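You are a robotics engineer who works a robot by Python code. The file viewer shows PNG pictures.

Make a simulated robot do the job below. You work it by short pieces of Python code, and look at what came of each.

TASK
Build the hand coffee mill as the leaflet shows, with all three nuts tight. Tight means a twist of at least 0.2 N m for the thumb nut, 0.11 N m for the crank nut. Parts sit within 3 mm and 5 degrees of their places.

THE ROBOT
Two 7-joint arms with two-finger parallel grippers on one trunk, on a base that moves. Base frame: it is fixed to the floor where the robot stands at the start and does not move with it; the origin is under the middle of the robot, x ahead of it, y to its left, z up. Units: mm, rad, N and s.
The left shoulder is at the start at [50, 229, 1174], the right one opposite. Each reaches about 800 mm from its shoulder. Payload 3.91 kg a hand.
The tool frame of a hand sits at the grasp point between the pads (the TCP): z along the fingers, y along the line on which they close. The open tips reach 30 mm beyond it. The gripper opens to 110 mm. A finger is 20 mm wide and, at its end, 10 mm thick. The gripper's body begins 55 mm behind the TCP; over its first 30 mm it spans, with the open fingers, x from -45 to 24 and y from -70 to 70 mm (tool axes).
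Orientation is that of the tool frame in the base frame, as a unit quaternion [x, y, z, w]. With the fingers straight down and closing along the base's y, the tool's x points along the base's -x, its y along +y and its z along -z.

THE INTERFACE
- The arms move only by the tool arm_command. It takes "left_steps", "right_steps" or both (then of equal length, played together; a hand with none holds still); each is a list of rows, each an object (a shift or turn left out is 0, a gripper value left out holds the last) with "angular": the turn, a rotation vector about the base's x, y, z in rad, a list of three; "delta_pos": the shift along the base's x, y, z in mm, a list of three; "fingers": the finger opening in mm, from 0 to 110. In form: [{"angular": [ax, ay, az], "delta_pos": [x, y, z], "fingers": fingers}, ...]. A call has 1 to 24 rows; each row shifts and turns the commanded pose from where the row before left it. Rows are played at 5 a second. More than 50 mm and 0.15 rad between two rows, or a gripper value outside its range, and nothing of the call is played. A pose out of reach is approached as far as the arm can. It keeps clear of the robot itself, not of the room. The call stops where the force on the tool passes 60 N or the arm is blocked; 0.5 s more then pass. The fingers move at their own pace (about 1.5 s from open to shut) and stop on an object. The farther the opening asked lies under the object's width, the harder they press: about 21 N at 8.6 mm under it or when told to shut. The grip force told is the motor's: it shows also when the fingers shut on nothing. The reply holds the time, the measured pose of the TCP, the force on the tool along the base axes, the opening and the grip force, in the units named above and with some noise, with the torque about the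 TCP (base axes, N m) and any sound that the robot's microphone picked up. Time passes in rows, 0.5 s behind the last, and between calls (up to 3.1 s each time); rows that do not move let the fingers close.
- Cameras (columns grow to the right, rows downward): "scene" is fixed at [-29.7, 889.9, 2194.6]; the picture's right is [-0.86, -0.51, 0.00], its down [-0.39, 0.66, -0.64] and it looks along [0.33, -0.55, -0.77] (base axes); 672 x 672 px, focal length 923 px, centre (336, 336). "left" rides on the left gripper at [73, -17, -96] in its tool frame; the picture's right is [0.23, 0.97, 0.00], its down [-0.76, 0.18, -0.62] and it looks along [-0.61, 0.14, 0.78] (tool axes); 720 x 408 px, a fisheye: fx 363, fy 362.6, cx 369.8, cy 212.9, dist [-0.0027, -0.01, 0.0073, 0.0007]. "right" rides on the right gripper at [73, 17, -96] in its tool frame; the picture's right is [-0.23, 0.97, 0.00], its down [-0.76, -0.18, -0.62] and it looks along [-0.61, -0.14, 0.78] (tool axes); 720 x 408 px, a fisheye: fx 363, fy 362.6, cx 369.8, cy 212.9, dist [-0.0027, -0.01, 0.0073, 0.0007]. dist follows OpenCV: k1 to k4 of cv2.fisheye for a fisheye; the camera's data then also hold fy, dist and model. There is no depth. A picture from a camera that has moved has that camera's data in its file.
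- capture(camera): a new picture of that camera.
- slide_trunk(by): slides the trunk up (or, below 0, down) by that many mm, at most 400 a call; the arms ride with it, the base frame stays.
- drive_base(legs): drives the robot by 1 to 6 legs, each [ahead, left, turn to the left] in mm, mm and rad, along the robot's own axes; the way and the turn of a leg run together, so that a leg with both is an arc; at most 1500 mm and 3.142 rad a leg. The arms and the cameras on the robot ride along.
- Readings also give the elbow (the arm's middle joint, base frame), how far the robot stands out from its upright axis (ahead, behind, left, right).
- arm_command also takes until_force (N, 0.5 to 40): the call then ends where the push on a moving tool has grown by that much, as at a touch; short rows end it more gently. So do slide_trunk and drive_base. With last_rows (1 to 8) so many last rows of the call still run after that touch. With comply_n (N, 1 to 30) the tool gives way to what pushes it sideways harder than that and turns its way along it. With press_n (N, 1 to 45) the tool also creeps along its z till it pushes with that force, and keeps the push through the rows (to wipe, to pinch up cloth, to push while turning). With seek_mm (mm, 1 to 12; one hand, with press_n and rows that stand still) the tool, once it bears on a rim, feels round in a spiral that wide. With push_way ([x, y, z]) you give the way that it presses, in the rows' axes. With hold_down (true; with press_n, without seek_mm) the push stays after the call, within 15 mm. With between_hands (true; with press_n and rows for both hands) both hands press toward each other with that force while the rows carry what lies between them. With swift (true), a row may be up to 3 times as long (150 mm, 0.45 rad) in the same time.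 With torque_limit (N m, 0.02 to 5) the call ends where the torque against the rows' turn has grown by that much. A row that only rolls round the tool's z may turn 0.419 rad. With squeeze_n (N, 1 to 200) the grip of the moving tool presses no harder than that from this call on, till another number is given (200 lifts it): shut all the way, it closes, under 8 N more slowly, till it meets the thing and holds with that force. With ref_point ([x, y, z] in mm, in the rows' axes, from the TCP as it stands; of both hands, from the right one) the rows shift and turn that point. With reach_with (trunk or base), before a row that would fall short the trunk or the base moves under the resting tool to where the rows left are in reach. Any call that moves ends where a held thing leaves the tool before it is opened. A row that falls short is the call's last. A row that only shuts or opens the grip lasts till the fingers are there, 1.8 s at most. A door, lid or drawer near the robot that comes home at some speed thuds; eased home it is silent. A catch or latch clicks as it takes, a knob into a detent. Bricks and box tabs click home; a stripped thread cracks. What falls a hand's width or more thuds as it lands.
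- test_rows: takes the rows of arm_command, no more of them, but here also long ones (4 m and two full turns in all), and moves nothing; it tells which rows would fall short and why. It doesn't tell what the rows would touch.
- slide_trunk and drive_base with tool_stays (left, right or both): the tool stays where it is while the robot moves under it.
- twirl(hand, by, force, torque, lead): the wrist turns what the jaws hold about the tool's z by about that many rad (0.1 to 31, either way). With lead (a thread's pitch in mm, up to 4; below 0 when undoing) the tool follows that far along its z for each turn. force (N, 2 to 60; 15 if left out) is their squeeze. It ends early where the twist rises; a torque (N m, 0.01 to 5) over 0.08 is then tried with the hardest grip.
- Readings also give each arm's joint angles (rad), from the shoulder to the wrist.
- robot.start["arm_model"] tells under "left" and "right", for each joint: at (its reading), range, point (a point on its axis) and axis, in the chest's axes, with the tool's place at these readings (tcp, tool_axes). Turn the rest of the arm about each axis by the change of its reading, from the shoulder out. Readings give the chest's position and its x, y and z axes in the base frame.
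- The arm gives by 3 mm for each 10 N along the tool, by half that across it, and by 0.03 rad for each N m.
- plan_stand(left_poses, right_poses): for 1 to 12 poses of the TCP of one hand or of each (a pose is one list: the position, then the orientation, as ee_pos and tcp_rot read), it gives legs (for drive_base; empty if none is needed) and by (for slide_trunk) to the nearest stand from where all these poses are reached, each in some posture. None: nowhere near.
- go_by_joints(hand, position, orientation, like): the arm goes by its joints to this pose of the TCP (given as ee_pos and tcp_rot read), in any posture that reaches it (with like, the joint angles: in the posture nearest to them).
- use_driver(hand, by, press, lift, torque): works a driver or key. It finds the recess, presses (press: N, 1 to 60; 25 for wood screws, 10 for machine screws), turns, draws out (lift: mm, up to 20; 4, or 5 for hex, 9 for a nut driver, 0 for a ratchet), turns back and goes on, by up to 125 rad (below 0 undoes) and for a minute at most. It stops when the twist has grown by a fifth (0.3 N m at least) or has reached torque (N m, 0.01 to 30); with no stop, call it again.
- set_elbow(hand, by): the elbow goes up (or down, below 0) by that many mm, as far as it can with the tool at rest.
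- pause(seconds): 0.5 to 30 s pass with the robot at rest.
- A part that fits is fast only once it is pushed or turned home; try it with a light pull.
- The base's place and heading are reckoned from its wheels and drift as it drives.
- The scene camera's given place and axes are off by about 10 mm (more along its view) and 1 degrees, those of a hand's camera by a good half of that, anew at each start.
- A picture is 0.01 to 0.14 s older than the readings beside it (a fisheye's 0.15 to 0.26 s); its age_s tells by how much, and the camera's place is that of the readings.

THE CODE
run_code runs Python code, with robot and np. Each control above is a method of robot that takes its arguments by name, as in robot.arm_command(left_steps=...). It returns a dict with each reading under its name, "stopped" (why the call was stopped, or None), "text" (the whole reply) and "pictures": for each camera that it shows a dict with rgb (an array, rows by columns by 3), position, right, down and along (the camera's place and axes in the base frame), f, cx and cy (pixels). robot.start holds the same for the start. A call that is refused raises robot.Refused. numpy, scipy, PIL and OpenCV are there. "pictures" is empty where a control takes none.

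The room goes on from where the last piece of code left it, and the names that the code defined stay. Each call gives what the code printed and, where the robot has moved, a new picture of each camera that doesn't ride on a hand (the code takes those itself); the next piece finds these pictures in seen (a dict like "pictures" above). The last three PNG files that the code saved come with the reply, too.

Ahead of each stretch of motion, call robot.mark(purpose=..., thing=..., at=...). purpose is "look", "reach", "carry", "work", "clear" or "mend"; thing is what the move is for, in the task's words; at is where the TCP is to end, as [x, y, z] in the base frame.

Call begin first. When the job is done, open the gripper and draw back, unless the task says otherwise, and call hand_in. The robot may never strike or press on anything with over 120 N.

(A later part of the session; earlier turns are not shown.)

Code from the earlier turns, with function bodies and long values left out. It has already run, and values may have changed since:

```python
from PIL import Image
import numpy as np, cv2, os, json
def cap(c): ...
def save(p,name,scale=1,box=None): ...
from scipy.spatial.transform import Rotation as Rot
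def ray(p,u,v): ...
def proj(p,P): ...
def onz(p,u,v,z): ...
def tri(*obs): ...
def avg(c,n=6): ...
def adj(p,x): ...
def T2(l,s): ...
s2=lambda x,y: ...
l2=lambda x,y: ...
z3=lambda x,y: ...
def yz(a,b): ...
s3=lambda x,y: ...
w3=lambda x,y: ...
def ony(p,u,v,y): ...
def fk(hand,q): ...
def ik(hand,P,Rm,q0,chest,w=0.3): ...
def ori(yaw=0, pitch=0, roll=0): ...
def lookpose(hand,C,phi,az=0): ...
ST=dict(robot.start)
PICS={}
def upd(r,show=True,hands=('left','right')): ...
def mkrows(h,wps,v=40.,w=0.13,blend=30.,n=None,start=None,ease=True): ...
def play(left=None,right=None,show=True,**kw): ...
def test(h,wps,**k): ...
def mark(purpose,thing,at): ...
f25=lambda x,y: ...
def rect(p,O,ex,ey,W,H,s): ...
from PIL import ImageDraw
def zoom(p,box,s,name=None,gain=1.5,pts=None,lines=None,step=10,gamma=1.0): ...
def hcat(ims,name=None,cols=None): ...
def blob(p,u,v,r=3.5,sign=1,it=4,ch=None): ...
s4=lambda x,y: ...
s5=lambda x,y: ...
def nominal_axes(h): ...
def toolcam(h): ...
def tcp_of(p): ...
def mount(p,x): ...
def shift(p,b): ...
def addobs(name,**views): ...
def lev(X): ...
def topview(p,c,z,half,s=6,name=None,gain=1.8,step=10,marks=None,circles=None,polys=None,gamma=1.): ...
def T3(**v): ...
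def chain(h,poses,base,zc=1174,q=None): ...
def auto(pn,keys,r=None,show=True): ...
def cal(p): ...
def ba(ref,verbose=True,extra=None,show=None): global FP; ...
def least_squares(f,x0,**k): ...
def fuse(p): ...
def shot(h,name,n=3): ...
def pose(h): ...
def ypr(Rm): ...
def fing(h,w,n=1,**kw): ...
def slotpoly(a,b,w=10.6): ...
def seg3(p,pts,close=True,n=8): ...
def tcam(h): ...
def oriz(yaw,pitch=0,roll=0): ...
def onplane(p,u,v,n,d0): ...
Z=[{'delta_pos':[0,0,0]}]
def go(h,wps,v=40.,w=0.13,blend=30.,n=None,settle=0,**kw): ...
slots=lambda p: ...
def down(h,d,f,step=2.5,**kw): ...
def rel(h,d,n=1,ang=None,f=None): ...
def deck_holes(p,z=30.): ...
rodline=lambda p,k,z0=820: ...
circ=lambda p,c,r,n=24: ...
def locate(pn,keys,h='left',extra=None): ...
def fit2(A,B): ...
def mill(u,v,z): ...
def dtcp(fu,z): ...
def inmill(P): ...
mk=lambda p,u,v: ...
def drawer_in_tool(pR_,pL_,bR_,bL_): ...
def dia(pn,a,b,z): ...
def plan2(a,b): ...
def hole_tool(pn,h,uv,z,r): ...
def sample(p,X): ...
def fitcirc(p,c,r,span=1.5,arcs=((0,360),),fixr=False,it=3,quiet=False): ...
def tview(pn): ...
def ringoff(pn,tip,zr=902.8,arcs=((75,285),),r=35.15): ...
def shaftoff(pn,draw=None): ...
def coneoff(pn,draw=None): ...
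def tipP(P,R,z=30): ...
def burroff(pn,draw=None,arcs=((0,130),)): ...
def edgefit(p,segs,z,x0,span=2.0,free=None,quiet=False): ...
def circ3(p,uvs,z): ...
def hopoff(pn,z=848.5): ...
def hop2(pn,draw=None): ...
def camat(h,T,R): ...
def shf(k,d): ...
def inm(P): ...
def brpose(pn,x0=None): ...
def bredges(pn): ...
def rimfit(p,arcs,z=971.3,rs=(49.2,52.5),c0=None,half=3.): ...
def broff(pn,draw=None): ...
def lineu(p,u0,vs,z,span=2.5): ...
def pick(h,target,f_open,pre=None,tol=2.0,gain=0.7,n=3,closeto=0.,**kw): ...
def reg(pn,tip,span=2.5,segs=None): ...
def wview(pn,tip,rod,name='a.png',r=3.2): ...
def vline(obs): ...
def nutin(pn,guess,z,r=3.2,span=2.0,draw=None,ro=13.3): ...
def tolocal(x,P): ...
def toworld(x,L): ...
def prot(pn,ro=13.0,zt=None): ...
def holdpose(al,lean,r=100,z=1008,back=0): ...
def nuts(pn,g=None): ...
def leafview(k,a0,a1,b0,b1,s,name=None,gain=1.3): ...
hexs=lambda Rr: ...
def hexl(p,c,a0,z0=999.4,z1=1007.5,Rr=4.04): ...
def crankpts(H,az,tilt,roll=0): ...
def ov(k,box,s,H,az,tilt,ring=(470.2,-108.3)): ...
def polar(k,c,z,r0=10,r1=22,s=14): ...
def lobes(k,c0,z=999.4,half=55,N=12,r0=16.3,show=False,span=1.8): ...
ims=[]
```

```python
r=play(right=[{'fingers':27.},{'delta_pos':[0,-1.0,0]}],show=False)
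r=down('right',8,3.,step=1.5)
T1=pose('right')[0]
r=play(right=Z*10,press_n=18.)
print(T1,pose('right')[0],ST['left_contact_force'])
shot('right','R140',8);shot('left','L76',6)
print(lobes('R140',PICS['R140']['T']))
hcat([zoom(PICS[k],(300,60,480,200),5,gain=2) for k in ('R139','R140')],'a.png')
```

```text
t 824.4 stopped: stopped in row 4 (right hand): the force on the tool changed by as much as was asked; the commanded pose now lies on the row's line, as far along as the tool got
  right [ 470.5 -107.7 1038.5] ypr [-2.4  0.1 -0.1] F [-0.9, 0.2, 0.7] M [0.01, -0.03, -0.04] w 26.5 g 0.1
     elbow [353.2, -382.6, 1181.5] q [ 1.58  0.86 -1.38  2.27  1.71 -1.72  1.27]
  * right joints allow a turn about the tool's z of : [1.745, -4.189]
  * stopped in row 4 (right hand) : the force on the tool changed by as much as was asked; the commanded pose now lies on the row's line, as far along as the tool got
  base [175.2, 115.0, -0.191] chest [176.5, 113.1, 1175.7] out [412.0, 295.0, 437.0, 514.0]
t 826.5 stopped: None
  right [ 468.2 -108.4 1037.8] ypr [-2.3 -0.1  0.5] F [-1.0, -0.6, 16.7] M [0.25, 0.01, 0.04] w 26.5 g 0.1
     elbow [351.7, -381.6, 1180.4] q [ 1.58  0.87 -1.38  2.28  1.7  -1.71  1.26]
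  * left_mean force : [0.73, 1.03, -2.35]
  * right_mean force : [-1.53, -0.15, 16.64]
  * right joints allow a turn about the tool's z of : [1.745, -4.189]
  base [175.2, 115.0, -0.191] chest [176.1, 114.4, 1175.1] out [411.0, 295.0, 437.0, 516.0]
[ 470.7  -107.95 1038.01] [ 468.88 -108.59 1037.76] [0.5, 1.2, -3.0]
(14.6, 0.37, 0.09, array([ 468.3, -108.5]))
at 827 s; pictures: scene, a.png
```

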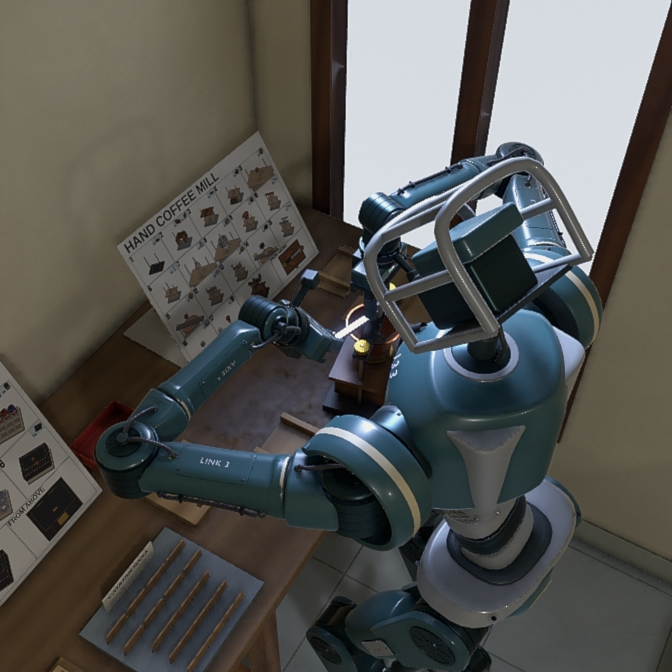

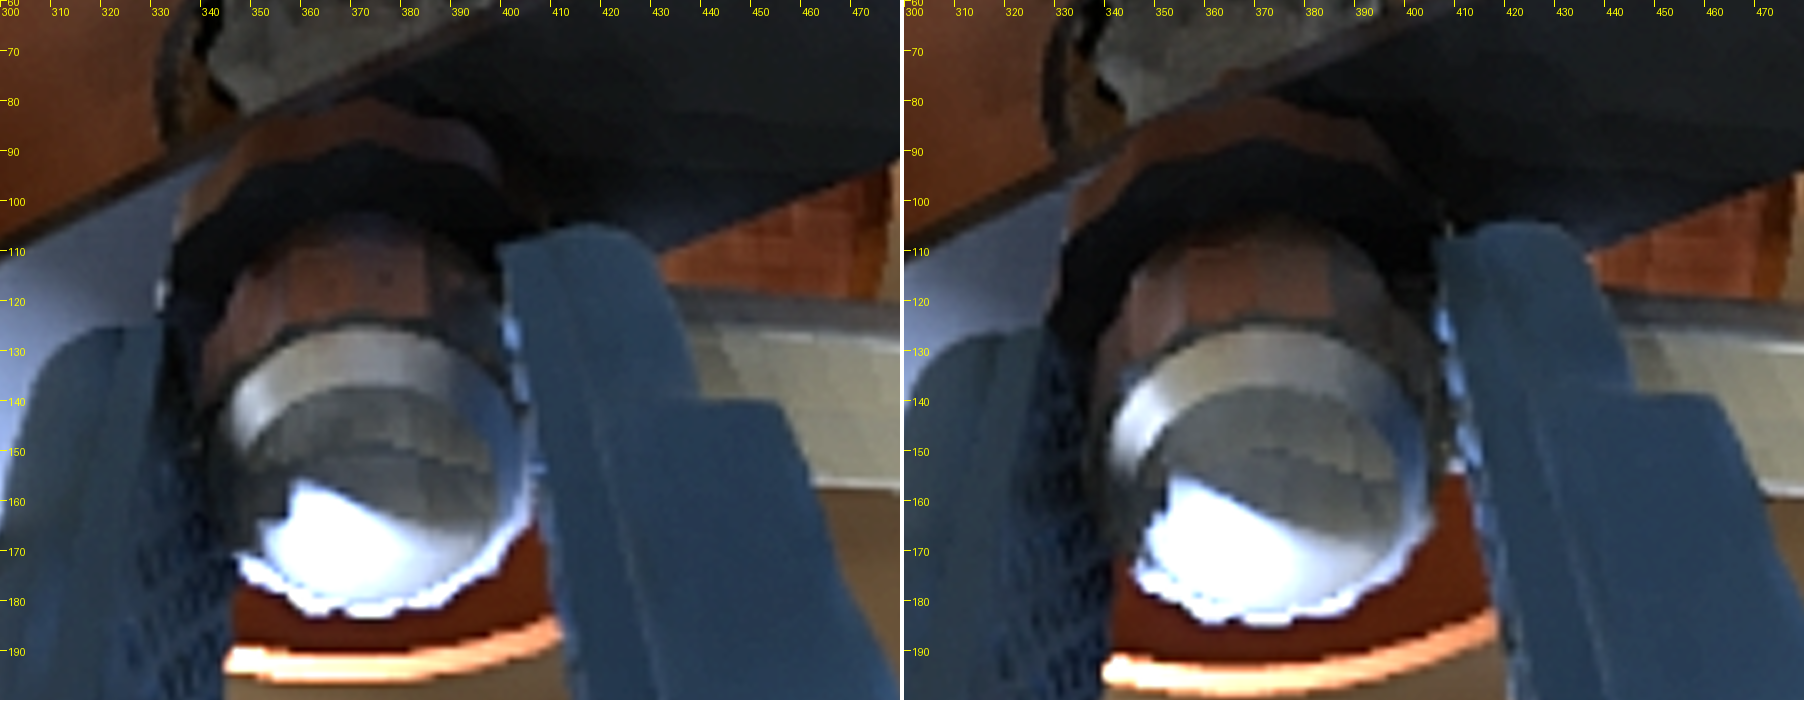

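```python
r=play(right=rel('right',[0.8,0,6.0],2)+Z*2+[{'fingers':0.}]+Z)
r=play(right=rel('right',[0,0,0.8],5,ang=[0,0,np.radians(-30.8)])+Z*2,torque_limit=0.2)
shot('right','R141',8);print(PICS['R141']['T'],ypr(PICS['R141']['R']),lobes('R141',PICS['R141']['T']))
r=play(right=[{'fingers':27.}],show=False)
r=down('right',8,3.,step=1.5)
T1=pose('right')[0]
r=play(right=Z*10,press_n=18.)
print(T1,pose('right')[0],ST['left_contact_force'])
shot('right','R142',8);shot('left','L77',6)
print(lobes('R142',PICS['R142']['T']))
hcat([zoom(PICS[k],(300,60,480,200),5,gain=2) for k in ('R141','R142')],'a.png')
```

```text
t 828.0 stopped: None
  right [ 470.5 -107.9 1037.8] ypr [-2.2  0.2  0.1] F [-0.8, 0.3, 4.4] M [0.06, -0.01, -0.02] w 22.5 g 20.5
     elbow [353.2, -380.1, 1181.9] q [ 1.58  0.86 -1.38  2.27  1.71 -1.72  1.26]
  * left_mean force : [0.48, 0.39, -0.86]
  * right_mean force : [-1.16, 0.3, 4.35]
  * right joints allow a turn about the tool's z of : [1.745, -4.189]
  base [175.2, 115.0, -0.191] chest [176.5, 114.0, 1175.1] out [411.0, 295.0, 437.0, 515.0]
t 829.9 stopped: None
  right [ 470.2 -108.2 1037.8] ypr [-33.4   0.3   0. ] F [0.1, -1.0, 3.0] M [-0.05, -0.09, 0.04] w 22.5 g 21.1
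     elbow [350.0, -382.3, 1182.7] q [ 1.59  0.87 -1.39  2.27  1.71 -1.71  1.81]
  * left_mean force : [1.14, 0.24, -0.31]
  * right_mean force : [-0.13, -0.49, 2.36]
  * right joints allow a turn about the tool's z of : [1.222, -4.712]
  base [175.2, 115.0, -0.191] chest [176.8, 112.5, 1175.4] out [411.0, 295.0, 437.0, 515.0]
[ 470.72 -108.57 1037.99] [-33.29   0.2    0.07] (14.2, 0.35, 0.13, array([ 470.1, -108. ]))
t 831.5 stopped: stopped in row 2 (right hand): the force on the tool changed by as much as was asked; the commanded pose now lies on the row's line, as far along as the tool got
  right [ 470.4 -107.9 1037.8] ypr [-33.2   0.2   0.2] F [0.4, 0.0, 1.3] M [0.05, -0.01, -0.04] w 26.6 g 0.3
     elbow [350.0, -382.3, 1182.7] q [ 1.59  0.86 -1.39  2.27  1.71 -1.71  1.81]
  * right joints allow a turn about the tool's z of : [1.222, -4.712]
  * stopped in row 2 (right hand) : the force on the tool changed by as much as was asked; the commanded pose now lies on the row's line, as far along as the tool got
  base [175.2, 115.0, -0.191] chest [176.8, 112.4, 1175.4] out [411.0, 295.0, 437.0, 515.0]
t 833.8 stopped: None
  right [ 470.2 -108.1 1036.9] ypr [-33.1   0.3   0.6] F [-2.1, 0.7, 17.3] M [0.29, -0.05, 0.05] w 26.6 g 0.3
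     elbow [350.3, -382.2, 1180.6] q [ 1.58  0.87 -1.38  2.27  1.71 -1.71  1.8 ]
  * left_mean force : [1.62, 0.47, -2.27]
  * right_mean force : [-1.47, 0.53, 16.73]
  * right joints allow a turn about the tool's z of : [1.222, -4.712]
  base [175.2, 115.0, -0.191] chest [176.3, 112.9, 1175.4] out [411.0, 295.0, 438.0, 516.0]
[ 470.95 -108.3  1037.97] [ 470.68 -109.08 1037.79] [1.3, -0.2, -1.7]
(14.5, 0.39, 0.09, array([ 469.7, -108.9]))
at 834 s; pictures: scene, a.png
```

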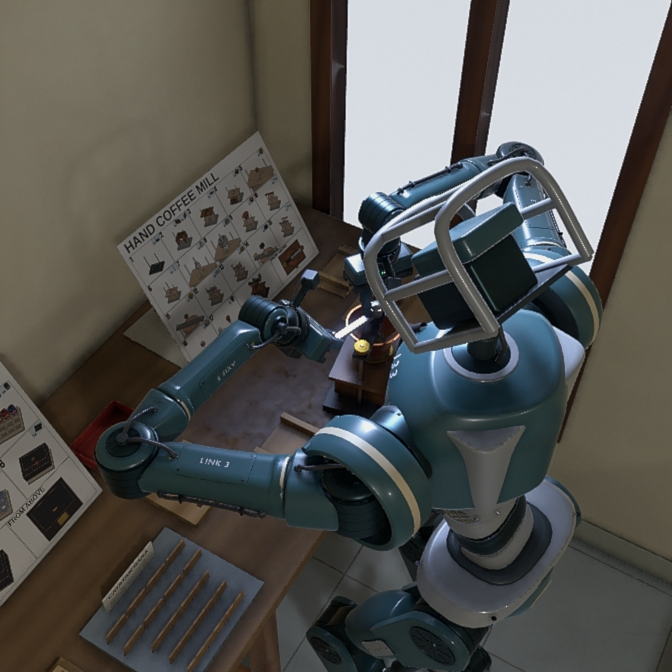

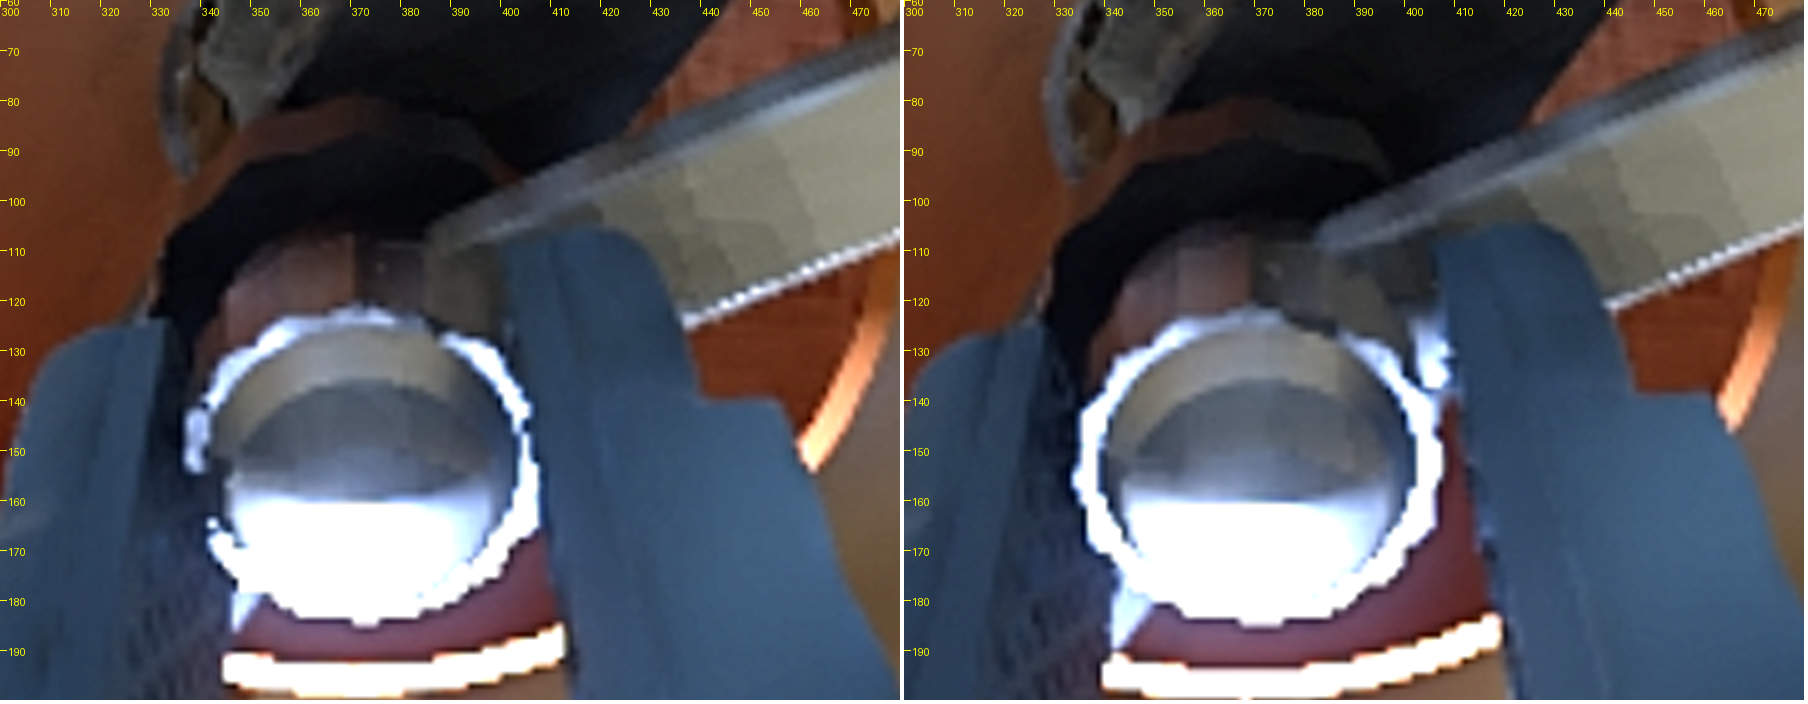

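```python
ims=[]
for k in ('L68','L69','L70','L71','L72','L73','L74','L75','L76','L77'):
    im=zoom(PICS[k],(335,8,380,68),8,gain=2.8,step=5);ImageDraw.Draw(im).text((30,20),k,fill='lime');ims.append(im)
hcat(ims,'a.png',cols=5)
ims=[]
for k in ('R108','R131','R132','R139','R140','R141','R142'):
    im=topview(PICS[k],(466,-108.7),925,(16,24),s=10,gain=2.8,step=10);ImageDraw.Draw(im).text((30,20),k,fill='lime');ims.append(im)
hcat(ims,'b.png',cols=4)
```

```text
at 834 s; pictures: a.png, b.png
```

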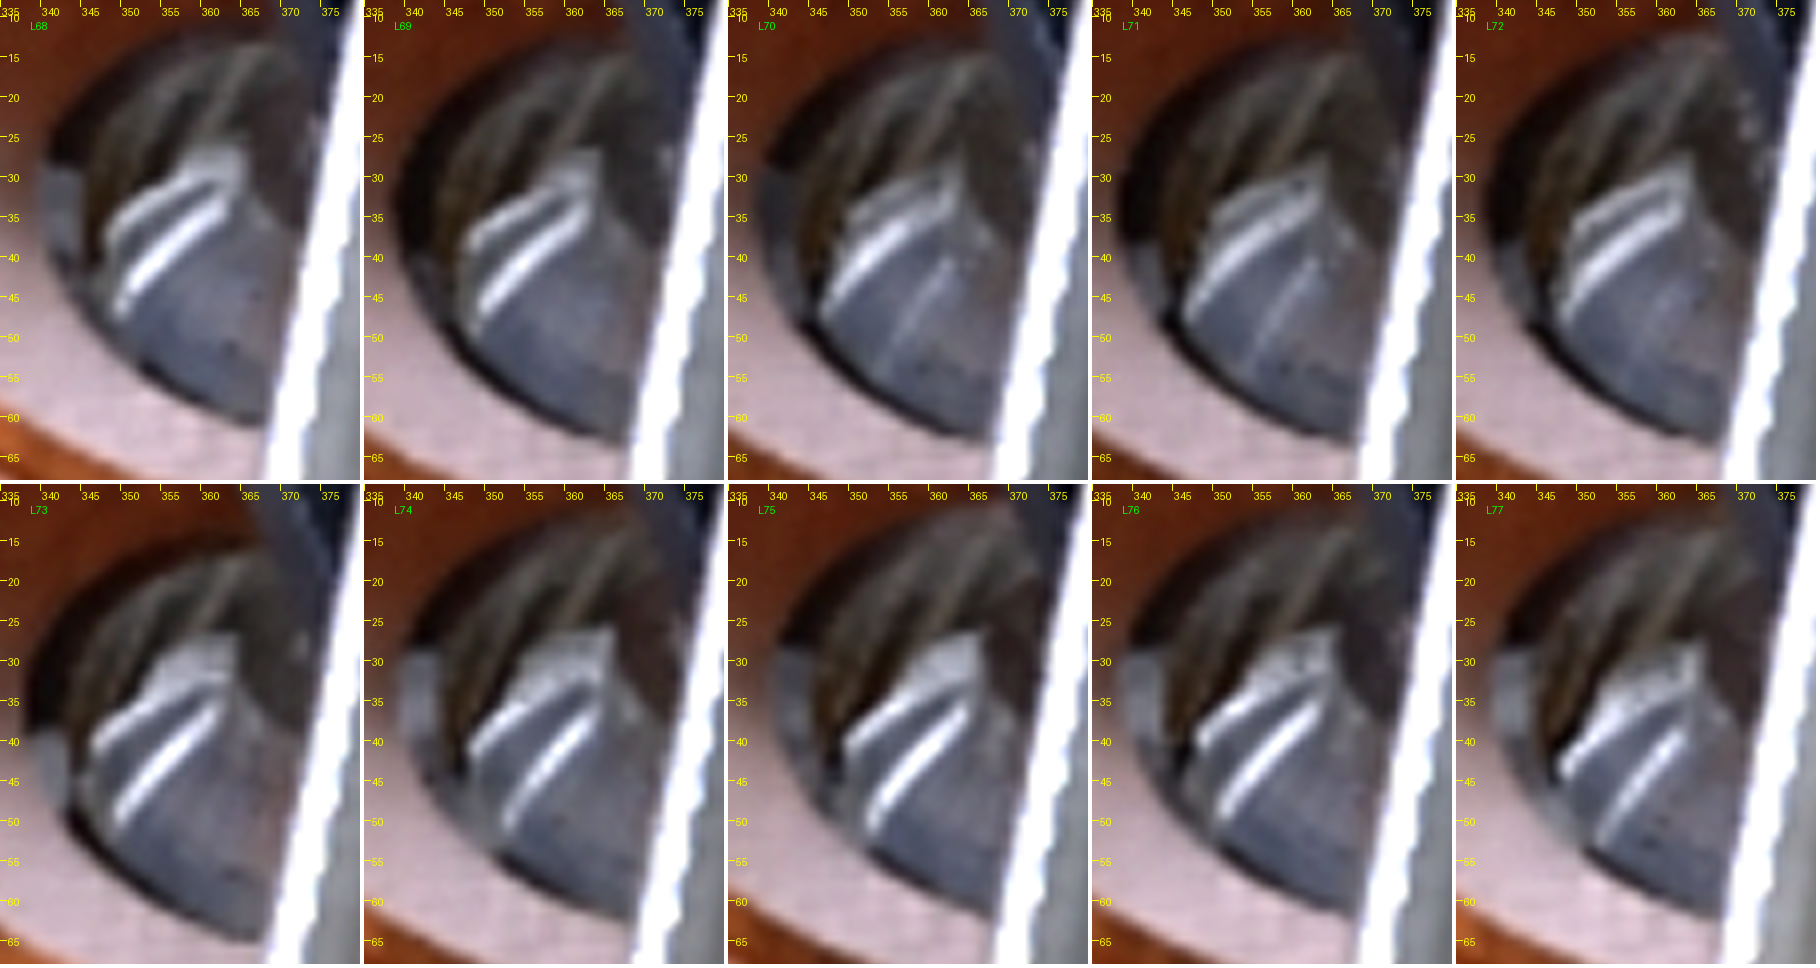

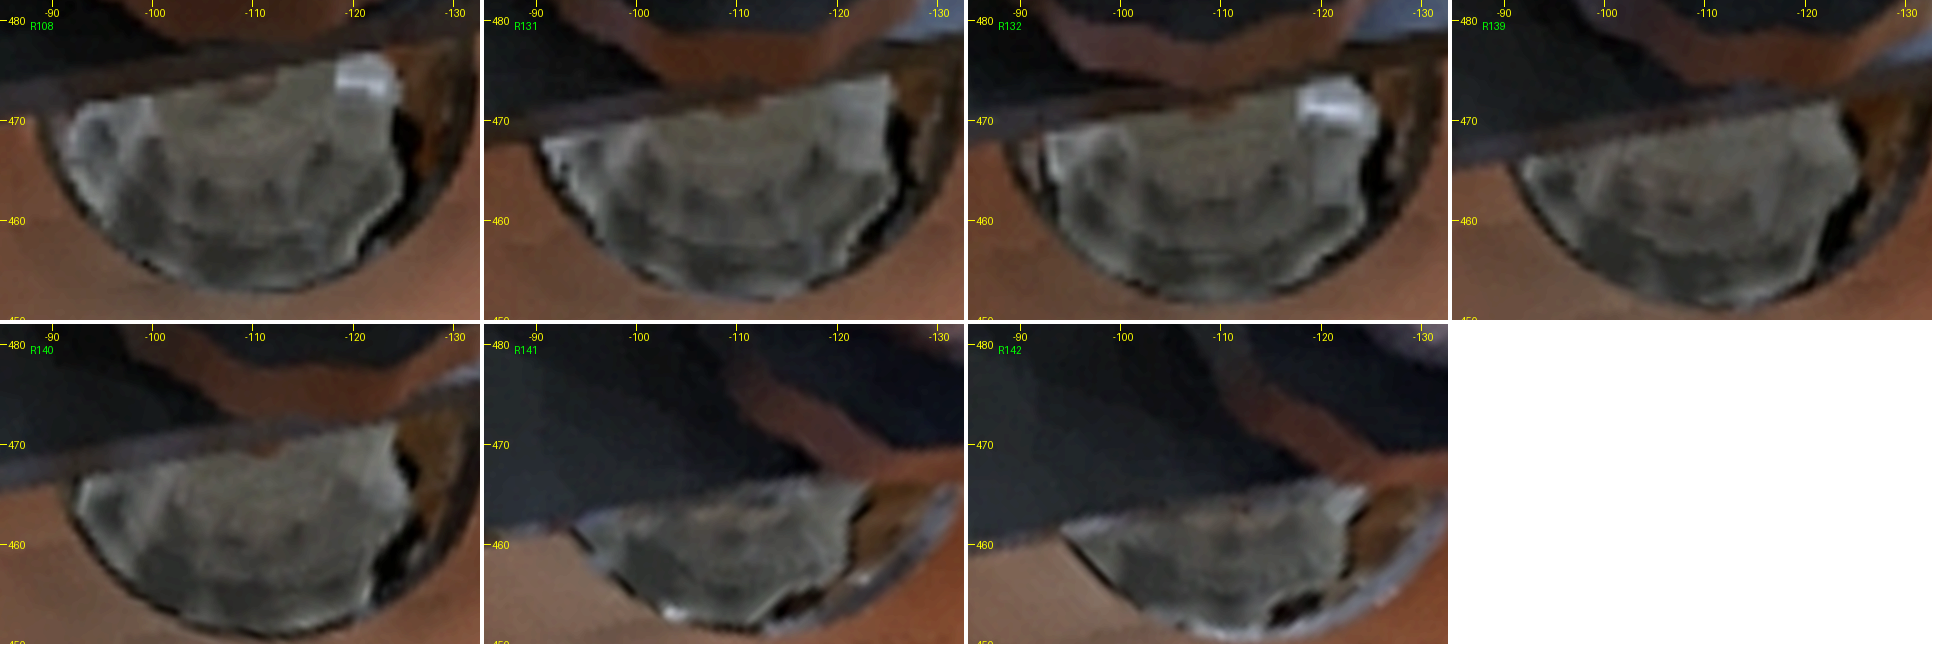

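```python
def hexview(k,zc=1003.,c0=(470.2,-108.3),w=7,h=9,s=22):
    p=cal(k);C=np.r_[c0,zc];d=p['position']-C;az=np.arctan2(d[1],d[0]);t=np.array([np.sin(az),-np.cos(az),0])
    d=d/np.linalg.norm(d);u=np.cross(t,d);u=u if u[2]>0 else -u
    a,b=np.meshgrid(np.arange(-w,w,1/s),np.arange(h,-h,-1/s))
    X=C+a[...,None]*(-t)+b[...,None]*u;uv=proj(p,X).astype(np.float32)
    im=cv2.remap(p['rgb'],uv[...,0],uv[...,1],cv2.INTER_CUBIC).astype(float);im=im/np.percentile(im,93)*230
    im=Image.fromarray(np.clip(im,0,255).astype(np.uint8));D=ImageDraw.Draw(im)
    for x in range(-w,w): D.line([((x+w)*s,0),((x+w)*s,6)],fill='yellow');D.text(((x+w)*s+1,6),str(x),fill='yellow')
    D.text((2,20),'%s az %.0f d %.0f'%(k,np.degrees(az),np.linalg.norm(p['position']-C)),fill='lime');return im
ks=['R51','R56','R57','R58','R59','R65','R66','R70','R71','R73','R74','R79','R98','R106','R108','R111','R112','R118']
hcat([hexview(k) for k in ks],'a.png',cols=6)
```

```text
code266:7: RuntimeWarning: invalid value encountered in divide
  im=cv2.remap(p['rgb'],uv[...,0],uv[...,1],cv2.INTER_CUBIC).astype(float);im=im/np.percentile(im,93)*230
code266:8: RuntimeWarning: invalid value encountered in cast
  im=Image.fromarray(np.clip(im,0,255).astype(np.uint8));D=ImageDraw.Draw(im)
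at 834 s; pictures: a.png
```

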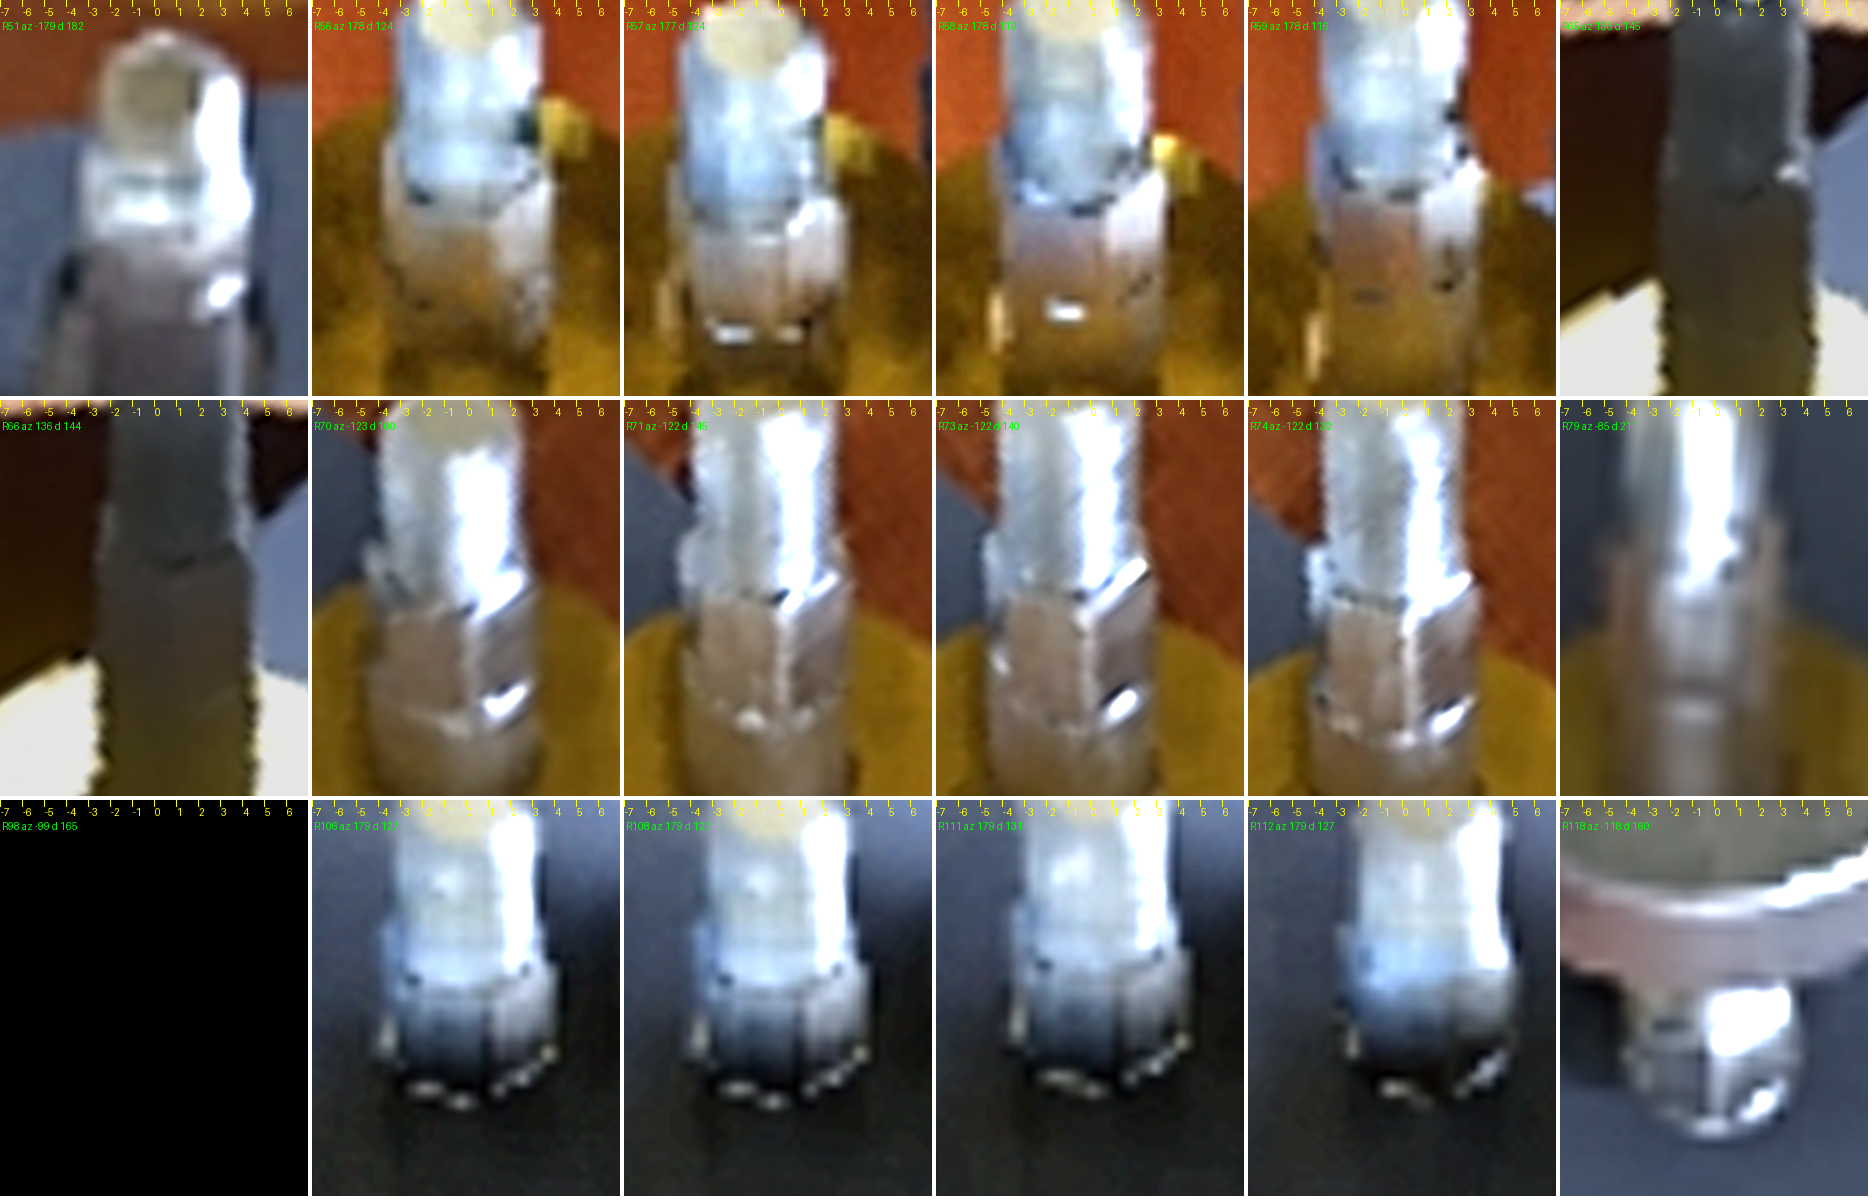

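```python
mark('work','crank nut',[470.1,-108.5,1040])
r=play(right=[{'delta_pos':[0,0,4.],'fingers':33.},{'delta_pos':[0,0,4.]}]+rel('right',[0,0,0],4,ang=[0,0,np.radians(93)])+Z*2,show=False)
shot('right','R143',6);p=cal('R143');print(p['T'],ypr(p['R']),lobes('R143',p['T']))
ct,rt=fitcirc(p,np.r_[p['T'][:2],1024.8],8.9,span=1.5);print('nut-TCP',ct-p['T'])
zoom(p,(300,60,450,200),5,gain=1.8,name='a.png',lines=[circ(p,ct,rt)])
```

```text
[ 470.52 -108.78 1037.45] [60.12  0.2  -0.15] (14.8, 0.43, 0.06, array([ 468.7, -108.3]))
circle [ 468.61 -108.39 1024.8 ] r 8.93 n 90 med 0.12
nut-TCP [ -1.91   0.39 -12.65]
at 836 s; pictures: scene, a.png
```

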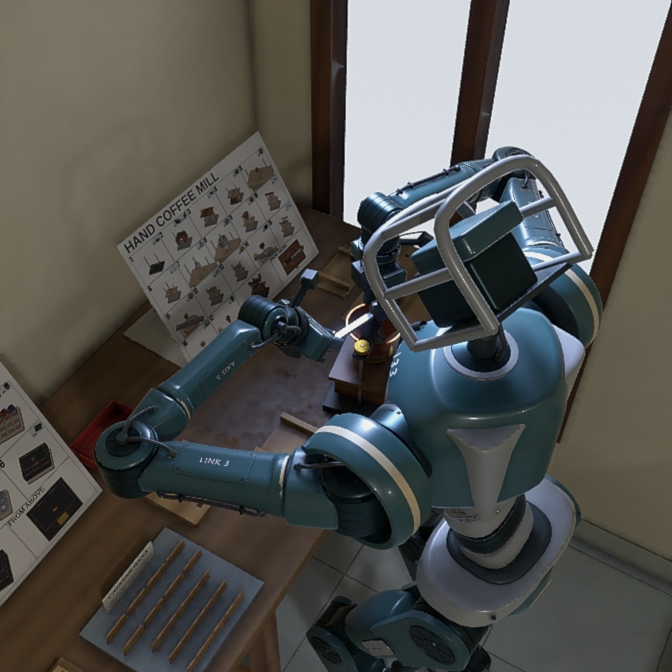

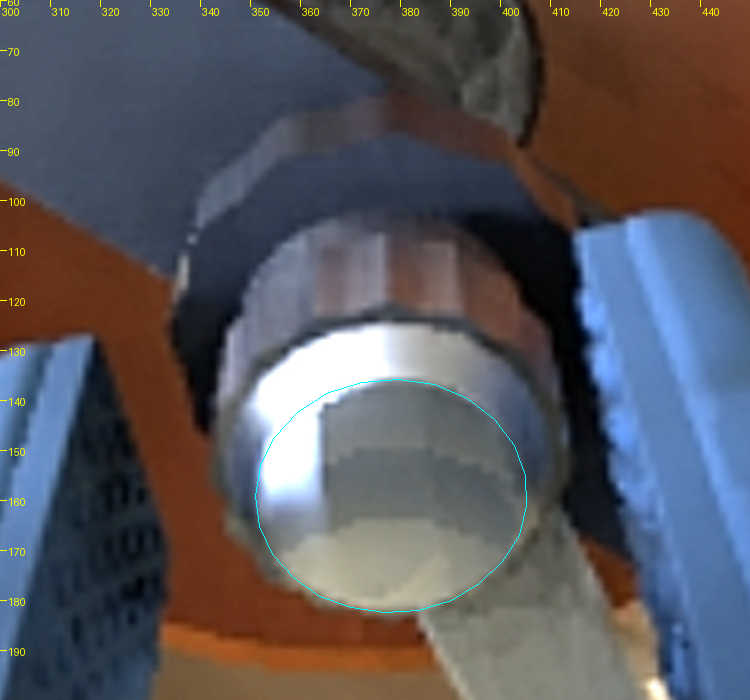

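```python
r=play(right=[{'delta_pos':[-1.0,0.2,3.2]}]+Z+[{'fingers':0.}]+Z*2)
r=play(right=Z*6,press_n=15.)
shot('right','R144',6);print(lobes('R144',PICS['R144']['T']))
r=play(right=rel('right',[0,0,0],6,ang=[0,0,np.radians(-20)])+Z*3,torque_limit=0.16)
shot('right','R145',6);shot('left','L78',6);print(lobes('R145',PICS['R145']['T']),ST['left_contact_force'])
hcat([zoom(PICS[k],(300,60,450,200),5,gain=1.8) for k in ('R144','R145')],'a.png')
```

```text
t 836.9 stopped: None
  right [ 469.7 -110.6 1041.3] ypr [59.8  0.3 -0.2] F [-1.4, 0.5, -0.5] M [0.0, 0.01, -0.01] w 22.4 g 20.8
     elbow [356.5, -377.3, 1171.8] q [ 1.53  0.85 -1.31  2.27  1.7  -1.76  0.19]
  * left_mean force : [0.17, 0.08, 0.11]
  * right_mean force : [-0.69, -0.01, 0.0]
  * right joints allow a turn about the tool's z of : [2.793, -3.142]
  base [175.2, 115.0, -0.191] chest [176.5, 112.2, 1176.9] out [411.0, 295.0, 437.0, 515.0]
t 838.3 stopped: None
  right [ 469.1 -108.9 1040.6] ypr [59.8  0.3 -0.2] F [-1.3, -1.7, 14.0] M [-0.04, 0.1, 0.01] w 22.4 g 21.3
     elbow [356.5, -377.3, 1171.8] q [ 1.52  0.85 -1.31  2.28  1.69 -1.76  0.19]
  * left_mean force : [0.7, 0.1, -0.34]
  * right_mean force : [-1.64, -0.74, 13.77]
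  * right joints allow a turn about the tool's z of : [2.793, -3.142]
  base [175.2, 115.0, -0.191] chest [175.6, 113.9, 1175.7] out [411.0, 295.0, 438.0, 514.0]
(14.7, 0.35, 0.06, array([ 469.9, -108.7]))
t 840.8 stopped: stopped in row 7 (right hand): the torque grew by the amount asked; the commanded pose is now the measured one
  right [ 469.9 -110.5 1041.3] ypr [41.7  0.1 -0.1] F [-0.3, -0.4, 0.7] M [0.02, -0.02, 0.05] w 22.4 g 20.6
     elbow [352.0, -380.4, 1172.4] q [ 1.52  0.86 -1.31  2.27  1.7  -1.76  0.5 ]
  * right joints allow a turn about the tool's z of : [2.443, -3.491]
  * stopped in row 7 (right hand) : the torque grew by the amount asked; the commanded pose is now the measured one
  base [175.2, 115.0, -0.191] chest [176.0, 112.7, 1177.6] out [412.0, 295.0, 437.0, 515.0]
(27.1, 0.4, 0.07, array([ 470.8, -109.1])) [0.6, 0.9, -0.9]
at 841 s; pictures: scene, a.png
```

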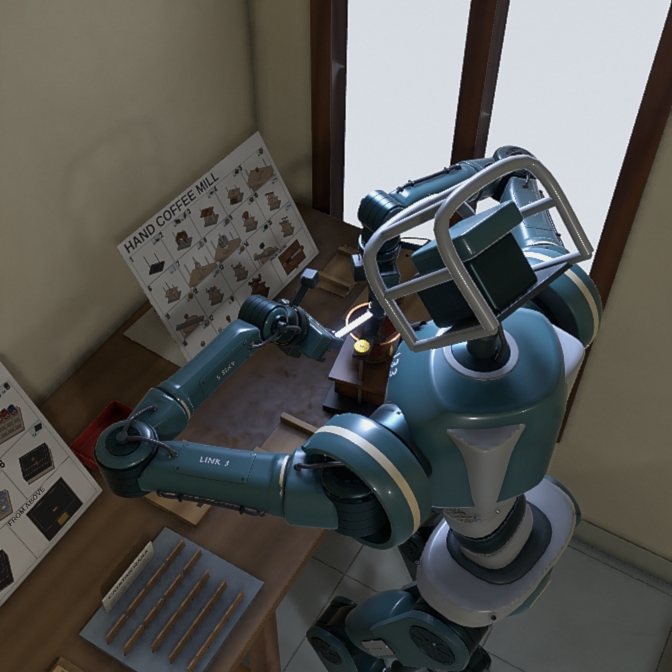

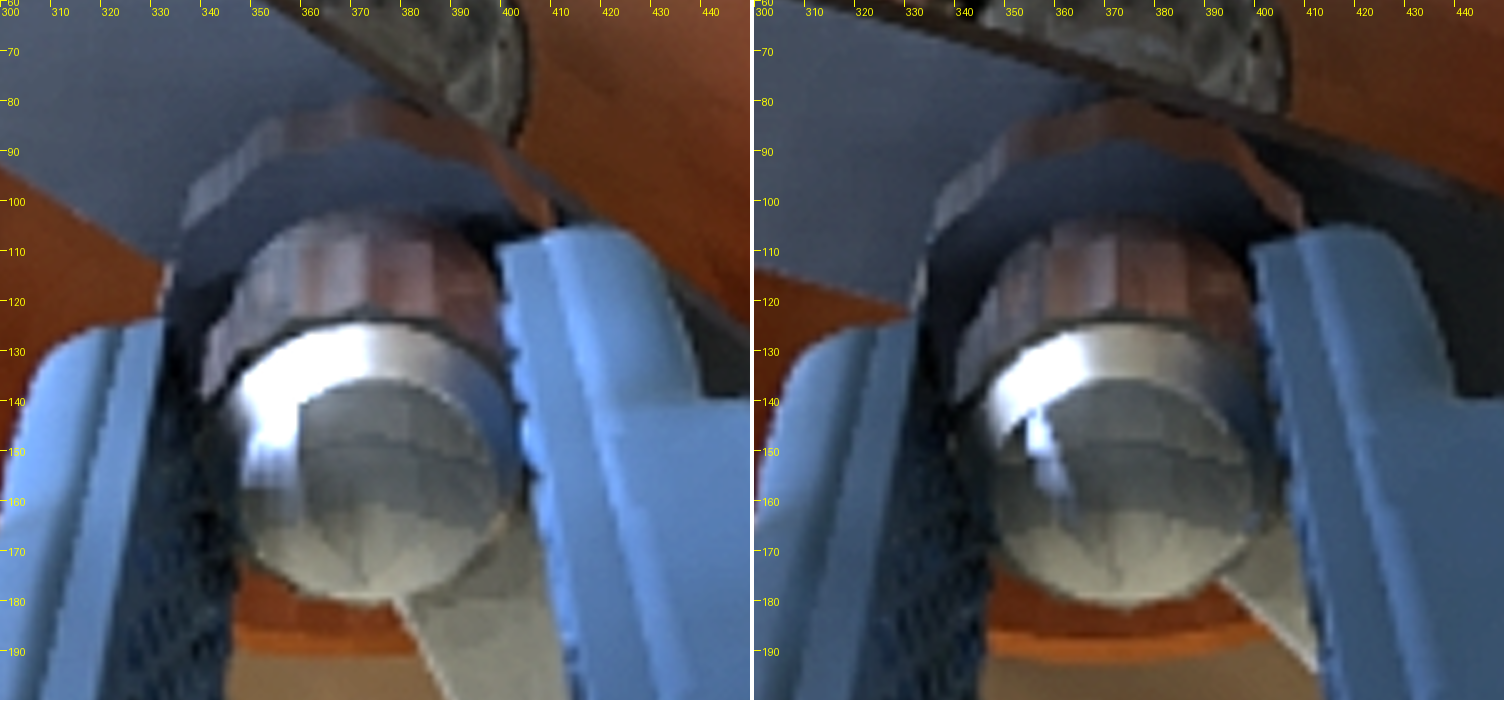

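```python
r=play(right=rel('right',[0,0.8,0],10,ang=[0,0,np.radians(-20)])+Z*3,torque_limit=0.14)
shot('right','R146',6);shot('left','L79',6);print(lobes('R146',PICS['R146']['T']),ST['left_contact_force'],ypr(PICS['R146']['R']))
```

```text
t 844.6 stopped: None
  right [ 470.  -108.7 1042. ] ypr [21.8  0.5 -0. ] F [-1.9, -1.4, 2.9] M [-0.06, 0.16, -0.03] w 22.4 g 21.0
     elbow [355.9, -378.3, 1173.1] q [ 1.53  0.85 -1.32  2.27  1.7  -1.76  0.85]
  * left_mean force : [1.45, 1.61, -0.42]
  * right_mean force : [-2.28, -1.27, 2.57]
  * right joints allow a turn about the tool's z of : [2.094, -3.84]
  base [175.2, 115.0, -0.191] chest [175.9, 112.8, 1177.9] out [412.0, 295.0, 438.0, 513.0]
(7.9, 0.41, 0.07, array([ 471.7, -108.8])) [1.2, 1.0, 0.0] [21.78  0.44 -0.08]
at 845 s; pictures: scene
```

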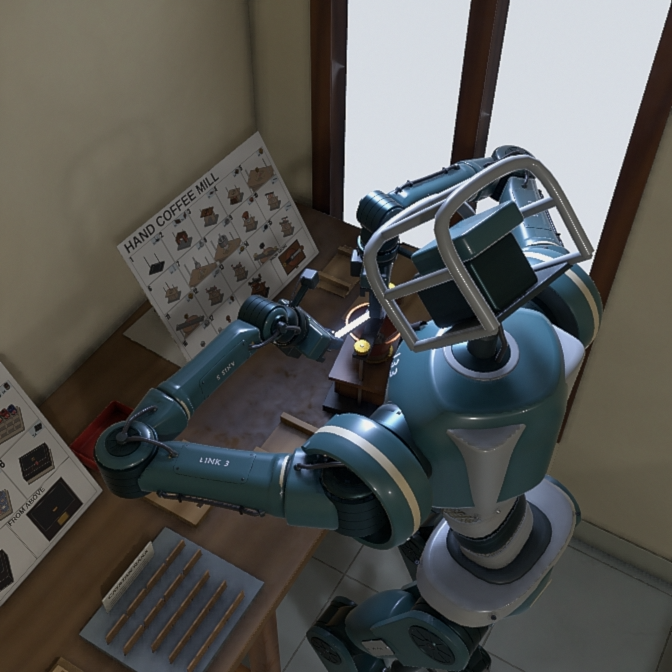

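```python
def meanM(n=5):
    M=[];ML=[];F=[];FL=[]
    for i in range(n):
        r=robot.pause(seconds=0.5);upd(r,False)
        M.append(r['right_moment']);ML.append(r['left_moment']);F.append(r['right_mean force']);FL.append(r['left_mean force'])
        if 'heard' in r: print('heard',r['heard'])
    print('Mz',np.array(M)[:,2],'mean',np.mean(M,0).round(3),'F',np.mean(F,0).round(2),'| left M',np.mean(ML,0).round(3),'F',np.mean(FL,0).round(2))
    return np.mean(M,0)
print([k for k in robot.capture(camera='right')])
r=play(right=[{'delta_pos':[-0.7,-0.4,0]}]+Z*7,press_n=30.)
shot('right','R147',6);print(lobes('R147',PICS['R147']['T']),ypr(PICS['R147']['R']))
r=play(right=rel('right',[0,0,0],8,ang=[0,0,np.radians(-14)]),torque_limit=0.30)
meanM(3)
shot('right','R148',6);print(lobes('R148',PICS['R148']['T']),ypr(PICS['R148']['R']))
hcat([zoom(PICS[k],(300,60,450,200),5,gain=1.8) for k in ('R147','R148')],'a.png')
```

```text
['stopped', 'text', 'taken', 'pictures']
t 846.5 stopped: None
  right [ 469.6 -106.8 1036.9] ypr [21.8 -0.5 -0.1] F [-1.9, -2.0, 28.0] M [0.04, -0.02, 0.02] w 22.4 g 20.9
     elbow [353.8, -379.2, 1171.7] q [ 1.52  0.86 -1.32  2.28  1.68 -1.75  0.85]
  * left_mean force : [1.04, 1.84, -1.4]
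  * right_mean force : [-1.58, -1.81, 25.68]
  * right joints allow a turn about the tool's z of : [2.094, -3.84]
  base [175.2, 115.0, -0.191] chest [174.8, 112.8, 1177.9] out [411.0, 295.0, 438.0, 515.0]
(8.0, 0.42, 0.06, array([ 470.6, -107.4])) [21.82 -0.45 -0.09]
t 847.5 stopped: stopped in row 3 (right hand): the torque grew by the amount asked; the commanded pose is now the measured one
  right [ 469.6 -108.4 1036.3] ypr [20.3 -0.7  0.2] F [-0.9, -0.2, 1.5] M [0.0, 0.03, -0.08] w 22.4 g 21.1
     elbow [349.7, -382.9, 1169.2] q [ 1.51  0.86 -1.31  2.28  1.68 -1.74  0.88]
  * right joints allow a turn about the tool's z of : [2.094, -3.84]
  * stopped in row 3 (right hand) : the torque grew by the amount asked; the commanded pose is now the measured one
  base [175.2, 115.0, -0.191] chest [175.4, 113.3, 1176.4] out [412.0, 295.0, 438.0, 516.0]
Mz [-0.07 -0.07 -0.04] mean [ 0.04  0.04 -0.06] F [-0.07  0.63  1.96] | left M [ 0.04 -0.02  0.  ] F [-0.65 -0.42 -0.49]
(6.8, 0.35, 0.09, array([ 471.1, -108.3])) [20.27 -0.75  0.31]
at 849 s; pictures: scene, a.png
```

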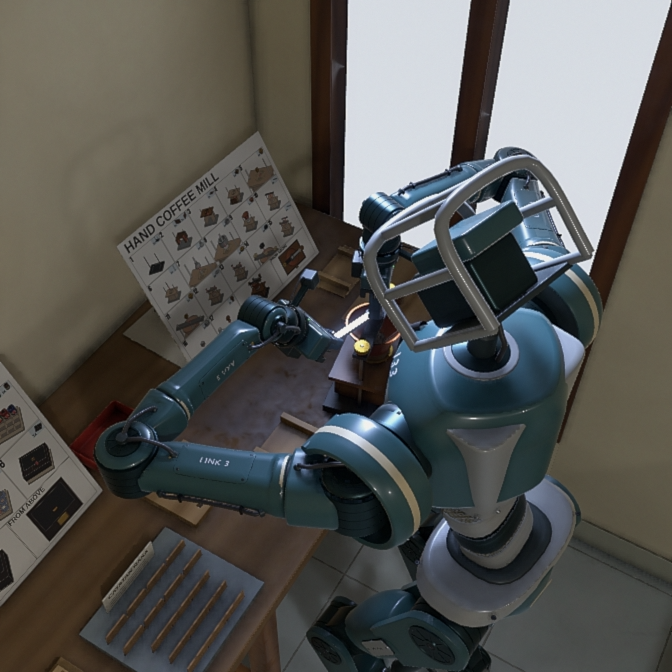

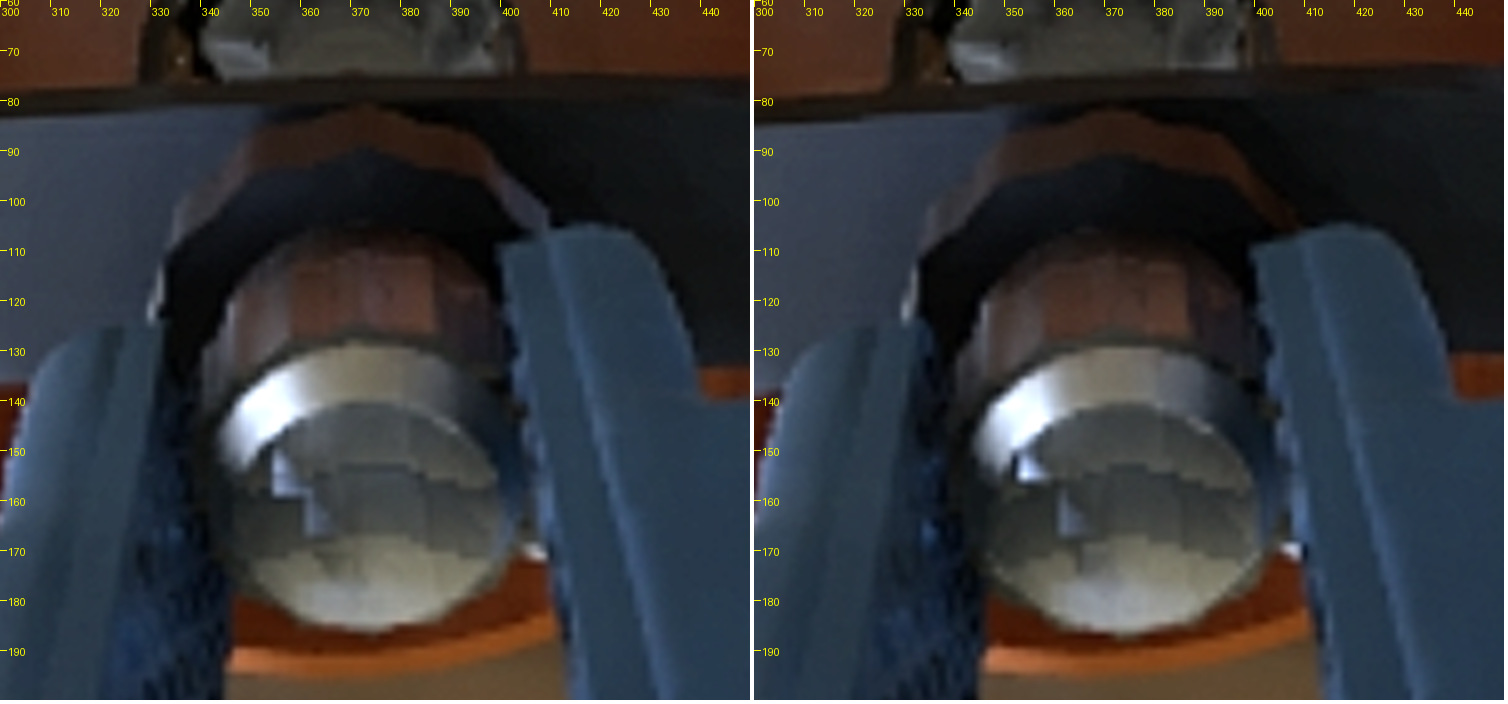

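```python
r=play(right=[{'delta_pos':[0,0,1.],'fingers':32.},{'delta_pos':[0,0,5.],'angular':list(Rot.from_euler('z',20,degrees=True).apply([0,0.011,0]))}]+rel('right',[0,0,0],4,ang=[0,0,np.radians(70)])+Z*2,show=False)
shot('right','R149',6);p=cal('R149');print(p['T'],ypr(p['R']),lobes('R149',p['T']))
ct,rt=fitcirc(p,np.r_[p['T'][:2],1024.8],8.9,span=2.5);print('nut-TCP',ct-p['T'])
zoom(p,(300,60,450,200),5,gain=1.8,name='a.png',lines=[circ(p,ct,rt)])
```

```text
[ 471.11 -108.53 1042.49] [90.39 -0.15  0.39] (5.0, 0.39, 0.09, array([ 471.6, -107.9]))
circle [ 470.96 -107.27 1024.8 ] r 8.85 n 90 med 0.10
nut-TCP [ -0.15   1.26 -17.69]
at 851 s; pictures: scene, a.png
```

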